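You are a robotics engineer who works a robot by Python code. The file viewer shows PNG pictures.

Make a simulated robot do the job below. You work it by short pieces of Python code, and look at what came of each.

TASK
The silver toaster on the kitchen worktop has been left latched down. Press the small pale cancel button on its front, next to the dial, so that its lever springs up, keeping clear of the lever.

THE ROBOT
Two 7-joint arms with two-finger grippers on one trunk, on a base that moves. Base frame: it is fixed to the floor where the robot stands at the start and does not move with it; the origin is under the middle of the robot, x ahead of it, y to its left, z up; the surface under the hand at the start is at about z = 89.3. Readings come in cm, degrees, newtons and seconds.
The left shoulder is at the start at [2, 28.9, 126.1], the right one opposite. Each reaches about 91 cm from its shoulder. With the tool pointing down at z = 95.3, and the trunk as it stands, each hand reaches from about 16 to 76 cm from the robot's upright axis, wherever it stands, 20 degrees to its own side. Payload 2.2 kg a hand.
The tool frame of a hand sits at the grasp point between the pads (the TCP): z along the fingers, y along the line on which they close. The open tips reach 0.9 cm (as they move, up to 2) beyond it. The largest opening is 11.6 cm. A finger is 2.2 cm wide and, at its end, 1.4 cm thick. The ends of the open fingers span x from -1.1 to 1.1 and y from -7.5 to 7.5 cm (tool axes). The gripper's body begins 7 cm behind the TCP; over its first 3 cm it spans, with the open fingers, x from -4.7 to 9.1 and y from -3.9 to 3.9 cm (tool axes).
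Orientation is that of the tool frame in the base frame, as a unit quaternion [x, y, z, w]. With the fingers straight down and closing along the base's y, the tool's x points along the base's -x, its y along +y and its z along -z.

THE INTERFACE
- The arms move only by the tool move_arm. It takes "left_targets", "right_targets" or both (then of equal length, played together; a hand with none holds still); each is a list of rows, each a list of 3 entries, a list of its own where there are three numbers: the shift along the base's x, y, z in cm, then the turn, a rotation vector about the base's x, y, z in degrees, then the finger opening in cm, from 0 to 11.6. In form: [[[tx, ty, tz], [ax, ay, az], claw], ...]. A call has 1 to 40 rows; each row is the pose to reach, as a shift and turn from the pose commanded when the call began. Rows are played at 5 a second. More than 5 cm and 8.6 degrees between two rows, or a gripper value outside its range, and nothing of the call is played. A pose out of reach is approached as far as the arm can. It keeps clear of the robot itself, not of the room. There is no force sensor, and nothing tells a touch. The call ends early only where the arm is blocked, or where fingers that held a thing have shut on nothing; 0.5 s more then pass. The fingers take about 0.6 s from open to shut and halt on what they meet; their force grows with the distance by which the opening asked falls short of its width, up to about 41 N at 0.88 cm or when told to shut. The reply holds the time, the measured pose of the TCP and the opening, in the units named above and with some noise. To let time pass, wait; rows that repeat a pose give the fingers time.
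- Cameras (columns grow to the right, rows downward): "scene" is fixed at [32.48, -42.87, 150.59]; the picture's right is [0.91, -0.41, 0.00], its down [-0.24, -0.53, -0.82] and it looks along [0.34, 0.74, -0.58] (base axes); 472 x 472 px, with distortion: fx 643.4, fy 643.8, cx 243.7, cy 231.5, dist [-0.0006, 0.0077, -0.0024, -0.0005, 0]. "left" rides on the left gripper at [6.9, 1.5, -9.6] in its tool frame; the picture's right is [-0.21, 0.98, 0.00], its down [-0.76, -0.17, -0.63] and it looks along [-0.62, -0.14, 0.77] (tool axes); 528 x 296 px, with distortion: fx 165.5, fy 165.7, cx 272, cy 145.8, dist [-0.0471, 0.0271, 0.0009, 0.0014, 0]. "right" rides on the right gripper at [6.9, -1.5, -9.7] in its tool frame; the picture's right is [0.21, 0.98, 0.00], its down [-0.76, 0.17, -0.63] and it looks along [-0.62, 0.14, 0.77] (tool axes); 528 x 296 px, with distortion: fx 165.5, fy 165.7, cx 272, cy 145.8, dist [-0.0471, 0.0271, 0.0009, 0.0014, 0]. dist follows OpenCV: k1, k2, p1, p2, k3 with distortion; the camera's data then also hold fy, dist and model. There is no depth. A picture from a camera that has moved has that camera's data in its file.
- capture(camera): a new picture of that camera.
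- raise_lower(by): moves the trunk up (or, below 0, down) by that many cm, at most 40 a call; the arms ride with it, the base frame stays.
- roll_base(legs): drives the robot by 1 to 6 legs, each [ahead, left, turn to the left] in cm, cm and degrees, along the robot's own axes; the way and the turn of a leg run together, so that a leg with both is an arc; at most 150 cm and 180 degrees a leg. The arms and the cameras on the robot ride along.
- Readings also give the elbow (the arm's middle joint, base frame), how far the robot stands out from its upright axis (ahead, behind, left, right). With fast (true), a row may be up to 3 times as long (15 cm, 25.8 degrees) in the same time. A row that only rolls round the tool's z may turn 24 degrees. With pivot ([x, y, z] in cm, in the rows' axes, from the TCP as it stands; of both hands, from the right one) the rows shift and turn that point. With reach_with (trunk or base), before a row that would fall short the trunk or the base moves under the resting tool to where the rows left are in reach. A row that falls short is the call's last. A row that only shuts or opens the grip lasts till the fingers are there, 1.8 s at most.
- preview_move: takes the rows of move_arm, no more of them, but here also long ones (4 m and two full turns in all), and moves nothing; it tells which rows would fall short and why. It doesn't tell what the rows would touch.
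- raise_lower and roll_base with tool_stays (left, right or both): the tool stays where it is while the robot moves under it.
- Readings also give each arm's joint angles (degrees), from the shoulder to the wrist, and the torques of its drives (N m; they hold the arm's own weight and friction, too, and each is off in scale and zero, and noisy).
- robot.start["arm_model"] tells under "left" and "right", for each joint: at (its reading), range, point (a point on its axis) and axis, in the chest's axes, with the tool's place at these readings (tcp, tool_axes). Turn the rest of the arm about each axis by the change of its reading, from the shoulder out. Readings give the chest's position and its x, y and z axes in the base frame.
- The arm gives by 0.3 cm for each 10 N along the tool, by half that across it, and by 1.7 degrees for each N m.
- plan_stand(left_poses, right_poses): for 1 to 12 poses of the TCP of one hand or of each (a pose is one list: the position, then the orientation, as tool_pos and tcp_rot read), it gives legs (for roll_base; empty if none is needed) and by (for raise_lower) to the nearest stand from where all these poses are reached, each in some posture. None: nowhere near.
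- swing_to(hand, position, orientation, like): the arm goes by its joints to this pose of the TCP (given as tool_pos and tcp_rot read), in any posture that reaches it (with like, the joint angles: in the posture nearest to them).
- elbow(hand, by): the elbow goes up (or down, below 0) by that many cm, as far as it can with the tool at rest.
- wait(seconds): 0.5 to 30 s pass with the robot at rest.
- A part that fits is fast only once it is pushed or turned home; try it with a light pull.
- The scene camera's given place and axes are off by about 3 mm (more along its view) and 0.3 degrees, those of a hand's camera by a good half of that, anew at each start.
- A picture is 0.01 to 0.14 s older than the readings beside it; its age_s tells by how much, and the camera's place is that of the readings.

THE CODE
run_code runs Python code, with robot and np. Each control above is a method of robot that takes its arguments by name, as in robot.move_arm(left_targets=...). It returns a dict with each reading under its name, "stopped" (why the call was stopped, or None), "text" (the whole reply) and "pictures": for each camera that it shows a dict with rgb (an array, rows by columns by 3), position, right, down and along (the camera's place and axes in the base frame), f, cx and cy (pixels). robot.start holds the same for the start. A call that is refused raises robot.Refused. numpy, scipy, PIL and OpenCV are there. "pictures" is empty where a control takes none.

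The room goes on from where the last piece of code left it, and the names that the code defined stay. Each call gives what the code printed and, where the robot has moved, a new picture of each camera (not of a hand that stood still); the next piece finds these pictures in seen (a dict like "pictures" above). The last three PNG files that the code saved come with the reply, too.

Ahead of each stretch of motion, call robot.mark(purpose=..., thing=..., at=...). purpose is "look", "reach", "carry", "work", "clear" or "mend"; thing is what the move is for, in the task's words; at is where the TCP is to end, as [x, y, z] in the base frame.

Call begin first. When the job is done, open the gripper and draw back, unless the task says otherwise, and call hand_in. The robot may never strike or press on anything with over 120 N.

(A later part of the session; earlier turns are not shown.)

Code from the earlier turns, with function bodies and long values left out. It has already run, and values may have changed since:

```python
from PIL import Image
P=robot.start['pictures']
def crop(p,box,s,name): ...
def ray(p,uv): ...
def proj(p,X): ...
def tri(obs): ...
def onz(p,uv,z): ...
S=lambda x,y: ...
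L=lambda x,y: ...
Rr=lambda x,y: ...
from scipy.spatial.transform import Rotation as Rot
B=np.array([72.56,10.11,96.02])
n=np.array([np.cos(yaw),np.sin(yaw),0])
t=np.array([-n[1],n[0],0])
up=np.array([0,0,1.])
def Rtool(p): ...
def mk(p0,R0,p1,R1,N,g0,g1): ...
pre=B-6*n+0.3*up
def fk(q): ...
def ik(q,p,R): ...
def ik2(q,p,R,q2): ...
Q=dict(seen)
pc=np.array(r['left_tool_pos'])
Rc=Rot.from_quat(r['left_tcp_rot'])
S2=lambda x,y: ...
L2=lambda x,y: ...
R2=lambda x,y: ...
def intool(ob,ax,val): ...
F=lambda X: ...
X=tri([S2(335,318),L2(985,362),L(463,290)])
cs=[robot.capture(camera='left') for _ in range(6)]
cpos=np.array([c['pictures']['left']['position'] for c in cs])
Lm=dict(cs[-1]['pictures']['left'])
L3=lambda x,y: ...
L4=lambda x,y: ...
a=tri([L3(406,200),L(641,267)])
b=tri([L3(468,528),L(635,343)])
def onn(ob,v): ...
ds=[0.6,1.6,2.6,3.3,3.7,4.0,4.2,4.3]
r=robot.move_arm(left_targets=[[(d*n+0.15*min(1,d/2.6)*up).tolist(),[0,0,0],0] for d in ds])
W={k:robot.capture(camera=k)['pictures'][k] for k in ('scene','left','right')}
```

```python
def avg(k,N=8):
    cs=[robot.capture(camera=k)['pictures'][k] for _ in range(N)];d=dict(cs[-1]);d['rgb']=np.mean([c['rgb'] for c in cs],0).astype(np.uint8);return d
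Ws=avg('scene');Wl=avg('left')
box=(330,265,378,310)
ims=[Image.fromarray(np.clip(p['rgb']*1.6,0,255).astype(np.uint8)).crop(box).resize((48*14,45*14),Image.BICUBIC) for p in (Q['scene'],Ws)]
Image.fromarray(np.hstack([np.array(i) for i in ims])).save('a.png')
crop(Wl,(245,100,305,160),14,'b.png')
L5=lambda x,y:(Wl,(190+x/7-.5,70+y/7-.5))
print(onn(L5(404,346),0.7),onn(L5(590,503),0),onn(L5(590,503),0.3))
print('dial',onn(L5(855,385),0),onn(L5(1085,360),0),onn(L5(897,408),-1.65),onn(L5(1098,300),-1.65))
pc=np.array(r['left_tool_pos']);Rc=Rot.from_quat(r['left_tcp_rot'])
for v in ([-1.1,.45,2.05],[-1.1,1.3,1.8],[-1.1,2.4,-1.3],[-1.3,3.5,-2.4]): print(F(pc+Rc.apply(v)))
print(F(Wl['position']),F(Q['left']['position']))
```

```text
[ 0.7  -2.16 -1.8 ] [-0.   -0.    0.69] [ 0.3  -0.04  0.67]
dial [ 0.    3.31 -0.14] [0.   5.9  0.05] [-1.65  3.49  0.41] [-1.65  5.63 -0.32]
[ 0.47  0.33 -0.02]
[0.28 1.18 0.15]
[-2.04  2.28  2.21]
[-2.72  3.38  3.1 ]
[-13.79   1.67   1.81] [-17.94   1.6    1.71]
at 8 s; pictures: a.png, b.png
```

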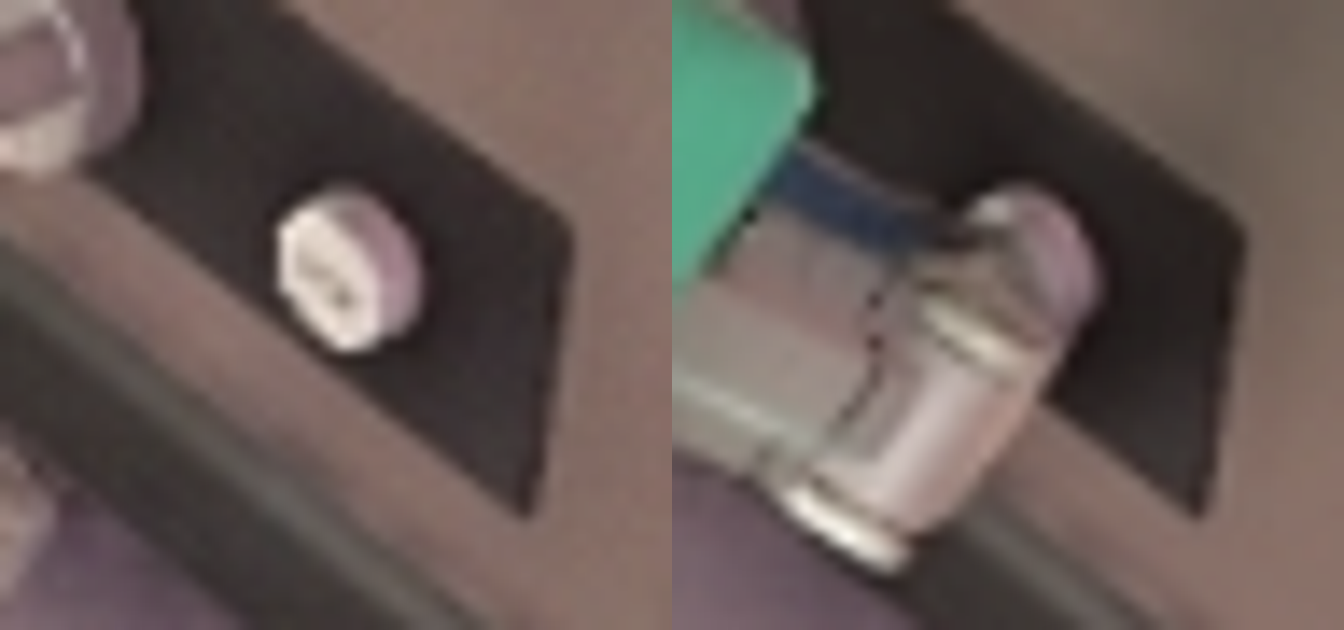

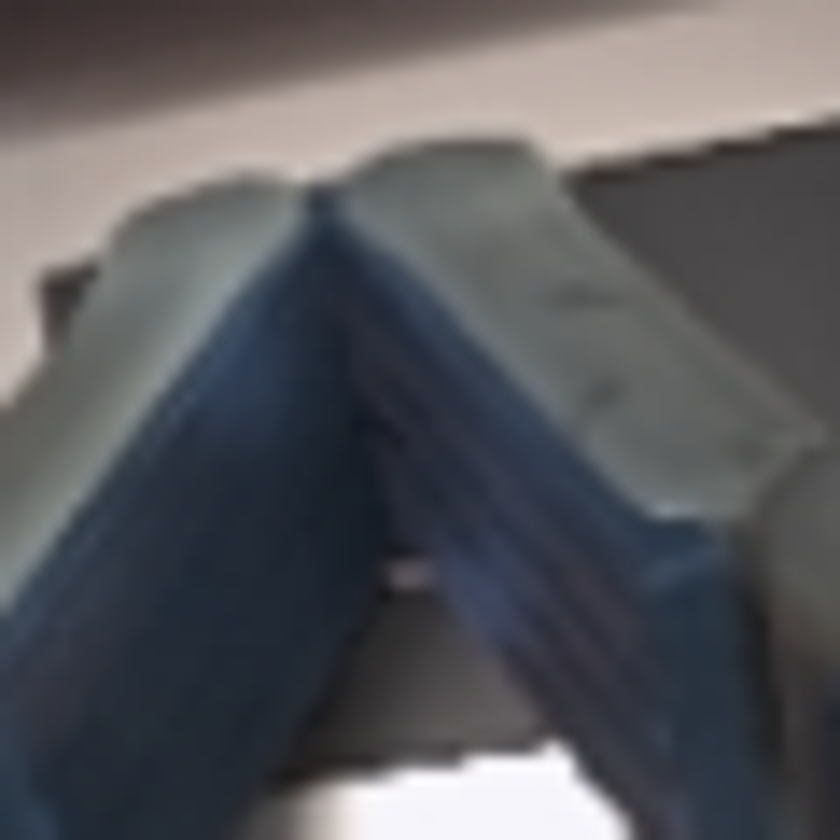

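```python
robot.mark(purpose="work",thing="cancel button",at=(pre+4.7*n+0.15*up).round(1).tolist())
r=robot.move_arm(left_targets=[[(d*n).tolist(),[0,0,0],0] for d in (0.2,0.4)])
print(r['text'],F(r['left_tool_pos']))
def look():
    global Ws2,Wr
    Ws2=avg('scene',4);Wr=avg('right',4)
    ims=[Image.fromarray(np.clip(p['rgb']*1.6,0,255).astype(np.uint8)).crop(box).resize((48*14,45*14),Image.BICUBIC) for p in (Ws,Ws2)]
    Image.fromarray(np.hstack([np.array(i) for i in ims])).save('a.png')
    crop(Wr,(250,140,450,260),6,'c.png')
look()
```

```text
t: 8.6
left_tool_pos: [70.94, 9.73, 96.56]
left_tcp_rot: [-0.077, 0.909, 0.034, 0.407]
left_opening: 0.01
left_joint angles: [106.1, -4.0, 31.9, 74.6, -119.5, -41.8, 117.5]
left_joint torques: [25.38, 1.65, 3.3, -5.92, -0.72, -0.46, 0.08]
left_elbow: [37.62, 24.69, 133.65]
right_tool_pos: [45.57, -12.89, 117.34]
right_tcp_rot: [-0.001, 1.0, 0.001, 0.0]
right_opening: 11.46
right_joint angles: [154.4, -3.1, 23.4, 105.1, -9.7, -50.4, 28.7]
right_joint torques: [14.13, 3.23, 2.41, -7.1, 0.04, -0.33, -0.09]
right_elbow: [20.47, -25.73, 157.53]
left joints allow a turn about the tool's z of: [130.0, -100.0]
trunk travel left (down, up): [-40.4, 8.6]
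robot x, y, heading: [0.24, -0.16, -0.2]
stands out: [73.4, 27.4, 35.1, 34.9]
chest position: [0.52, -0.08, 125.9]
chest axes: [[1.0, 0.0, -0.004], [0.0, 1.0, 0.0004], [0.004, -0.0004, 1.0]] [-1.66 -0.1   0.54]
at 9 s; pictures: scene, a.png, c.png
```

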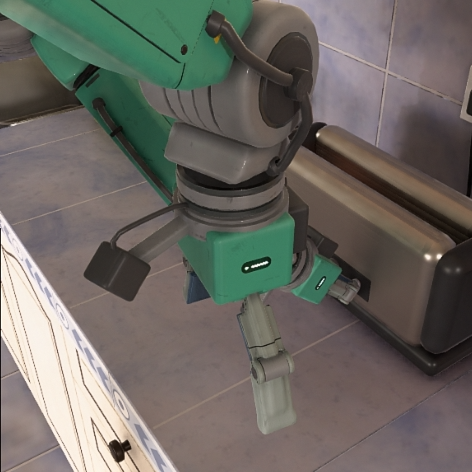

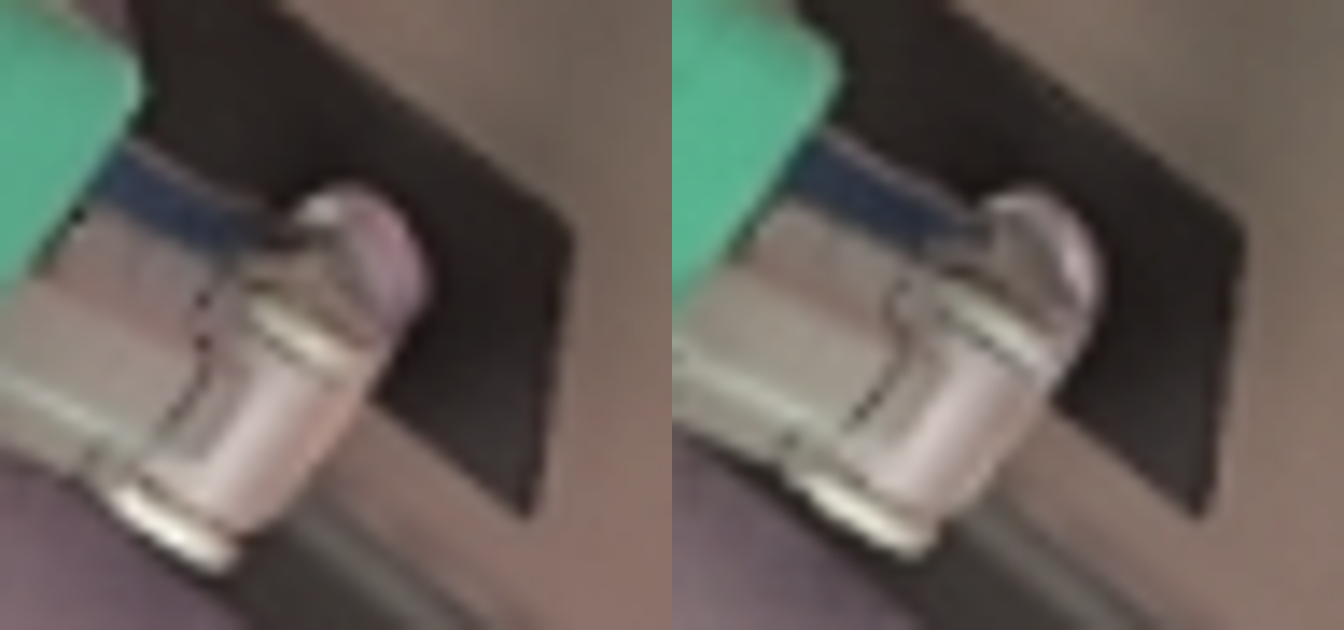

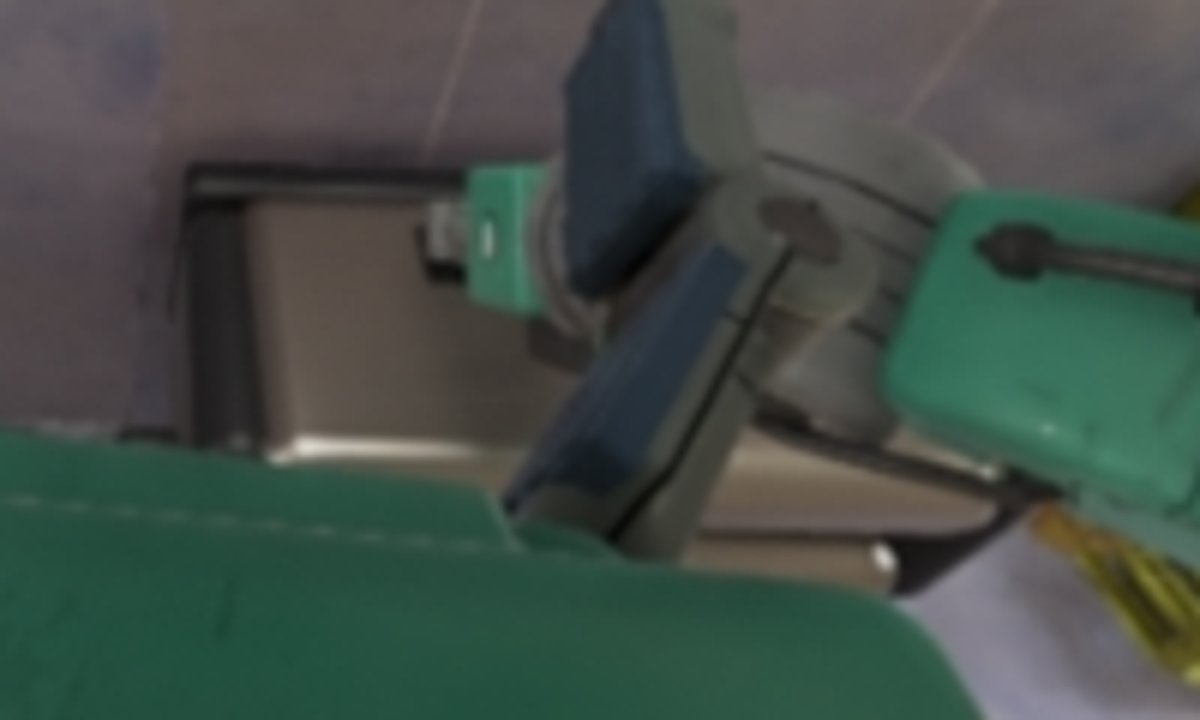

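```python
path=[(-1,0,0,0),(-3,0,0,0),(-5.5,0.3,0.6,0),(-8,1.3,2,3),(-10,2.7,3.8,7),(-11.3,4,5.2,10),(-12,4.7,6,11.4)]
rows=[[(a*n+b*t+c*up).tolist(),[0,0,0],g] for a,b,c,g in path]
robot.mark(purpose="clear",thing="cancel button",at=(pre+4.7*n+0.15*up+rows[-1][0]).round(1).tolist())
r=robot.move_arm(left_targets=rows);print(r['text'])
Es=avg('scene',3);Er=avg('right',3)
def pair(a,b,box,s,name):
    ims=[Image.fromarray(np.clip(p['rgb']*1.5,0,255).astype(np.uint8)).crop(box).resize(((box[2]-box[0])*s,(box[3]-box[1])*s),Image.BICUBIC) for p in (a,b)]
    Image.fromarray(np.hstack([np.array(i) for i in ims])).save(name)
pair(P['scene'],Es,(292,110,472,390),4,'a.png');pair(P['right'],Er,(255,155,345,225),8,'c.png')
```

```text
t: 10.3
left_tool_pos: [58.52, 12.57, 102.65]
left_tcp_rot: [-0.076, 0.911, 0.033, 0.404]
left_opening: 11.27
left_joint angles: [122.0, 3.2, 34.9, 108.6, -127.7, -53.4, 133.8]
left_joint torques: [20.77, 1.9, 4.21, -4.34, -0.64, -0.48, 0.15]
left_elbow: [34.22, 29.13, 143.02]
right_tool_pos: [45.61, -12.83, 117.34]
right_tcp_rot: [-0.001, 1.0, 0.0, 0.0]
right_opening: 11.46
right_joint angles: [154.2, -3.1, 23.4, 105.1, -9.7, -50.3, 28.7]
right_joint torques: [14.31, 2.78, 2.46, -7.01, 0.03, -0.3, -0.08]
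right_elbow: [20.17, -25.62, 157.58]
left joints allow a turn about the tool's z of: [80.0, -90.0]
trunk travel left (down, up): [-40.4, 8.6]
robot x, y, heading: [0.24, -0.16, -0.2]
stands out: [61.1, 27.4, 36.4, 34.9]
chest position: [0.56, 0.05, 125.89]
chest axes: [[1.0, -0.0001, -0.004], [0.0001, 1.0, -0.0002], [0.004, 0.0002, 1.0]]
at 10 s; pictures: scene, left, a.png, c.png
```

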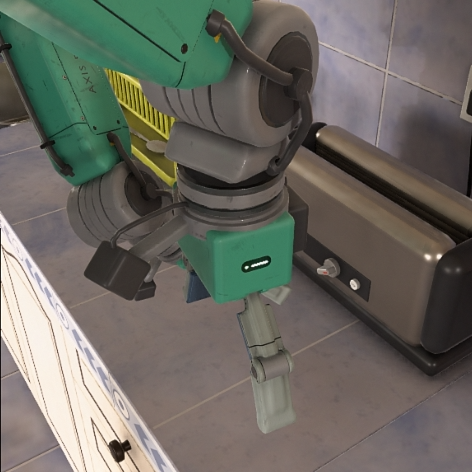

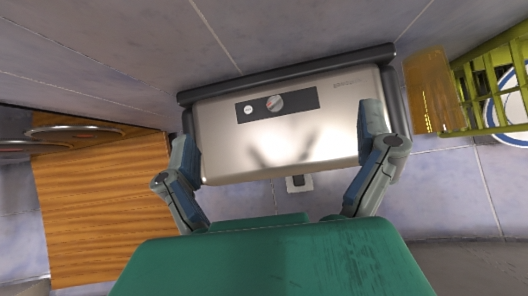

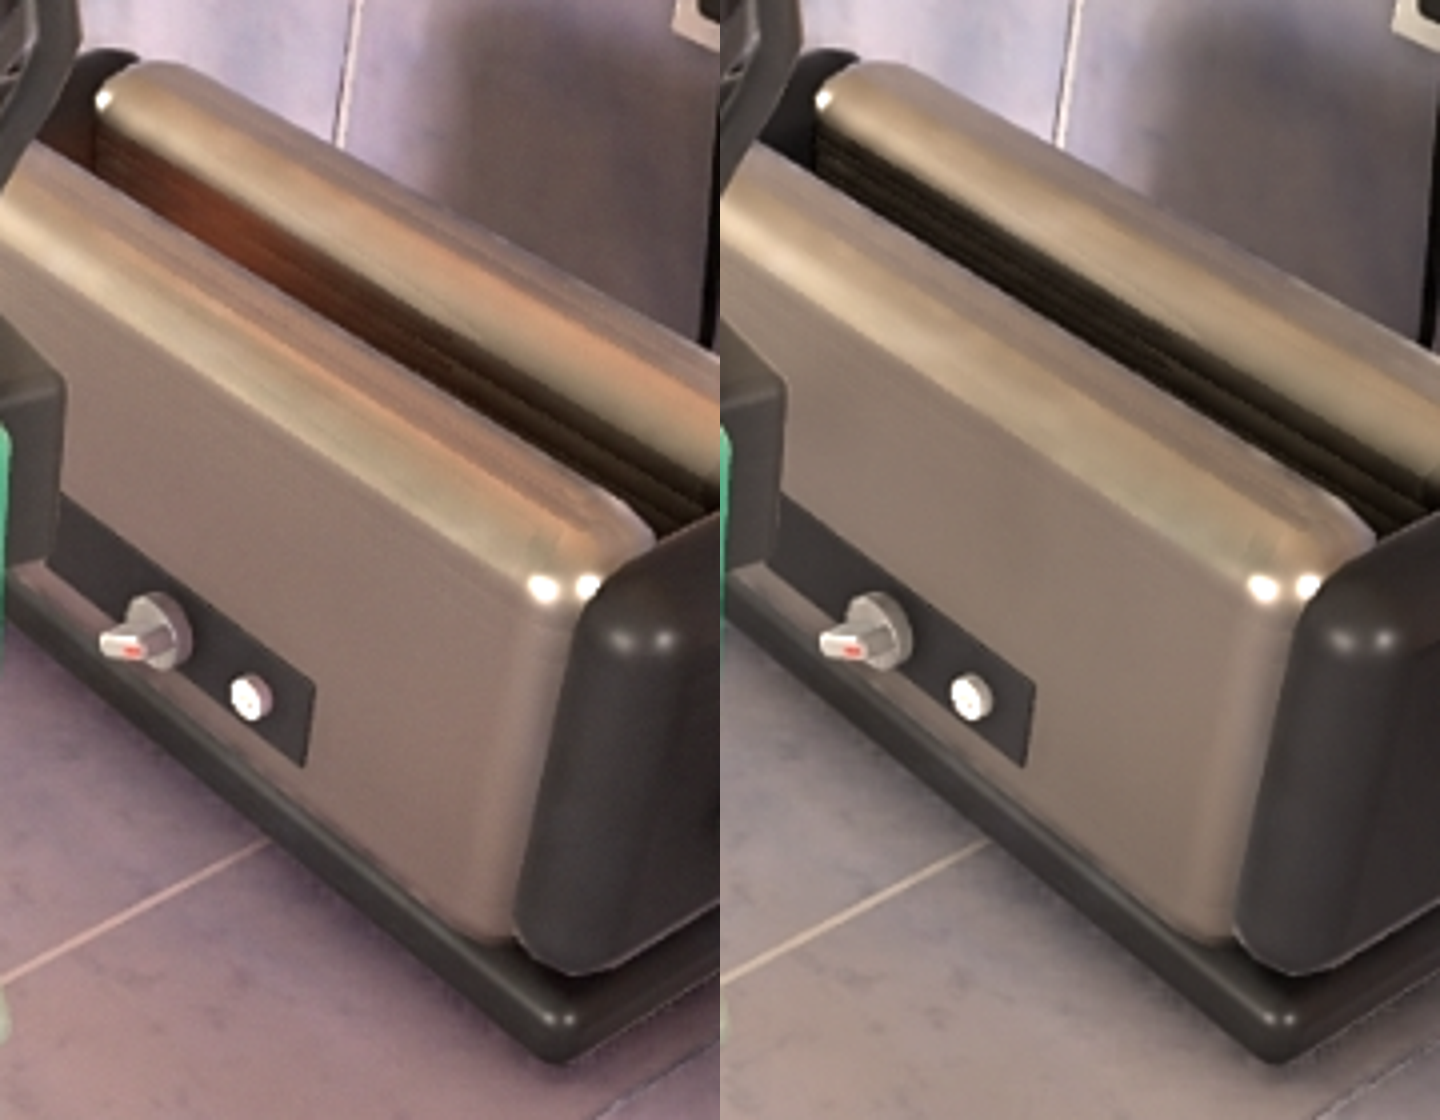

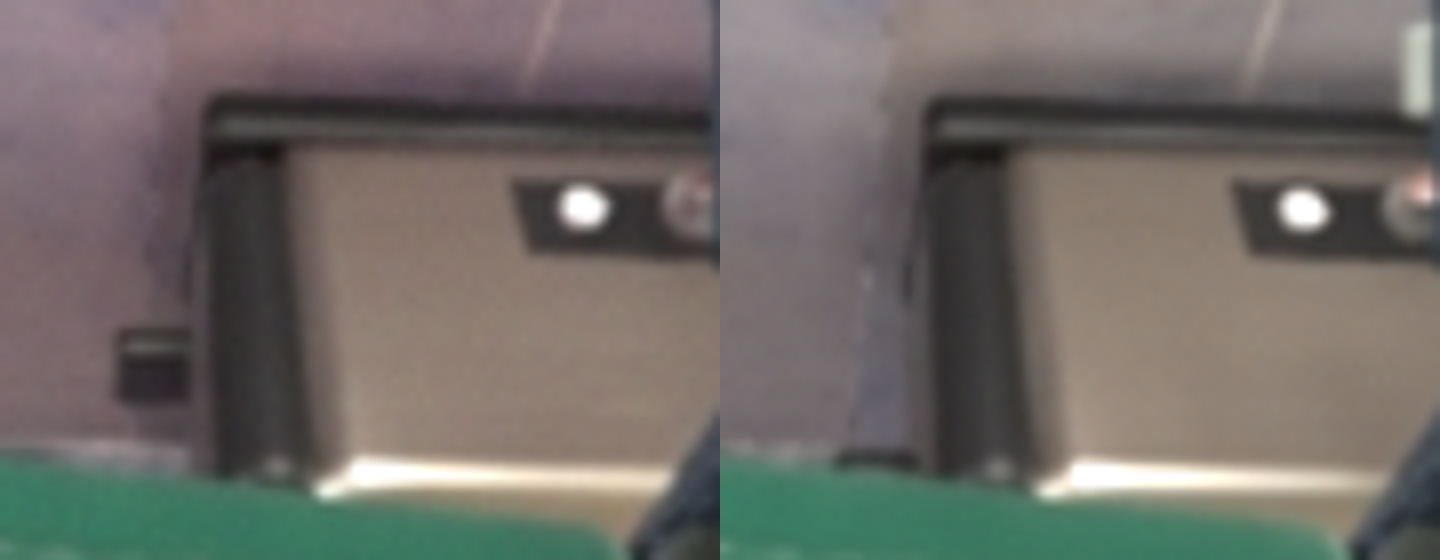

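Request:
hand_in()

```text
Handed in.
```

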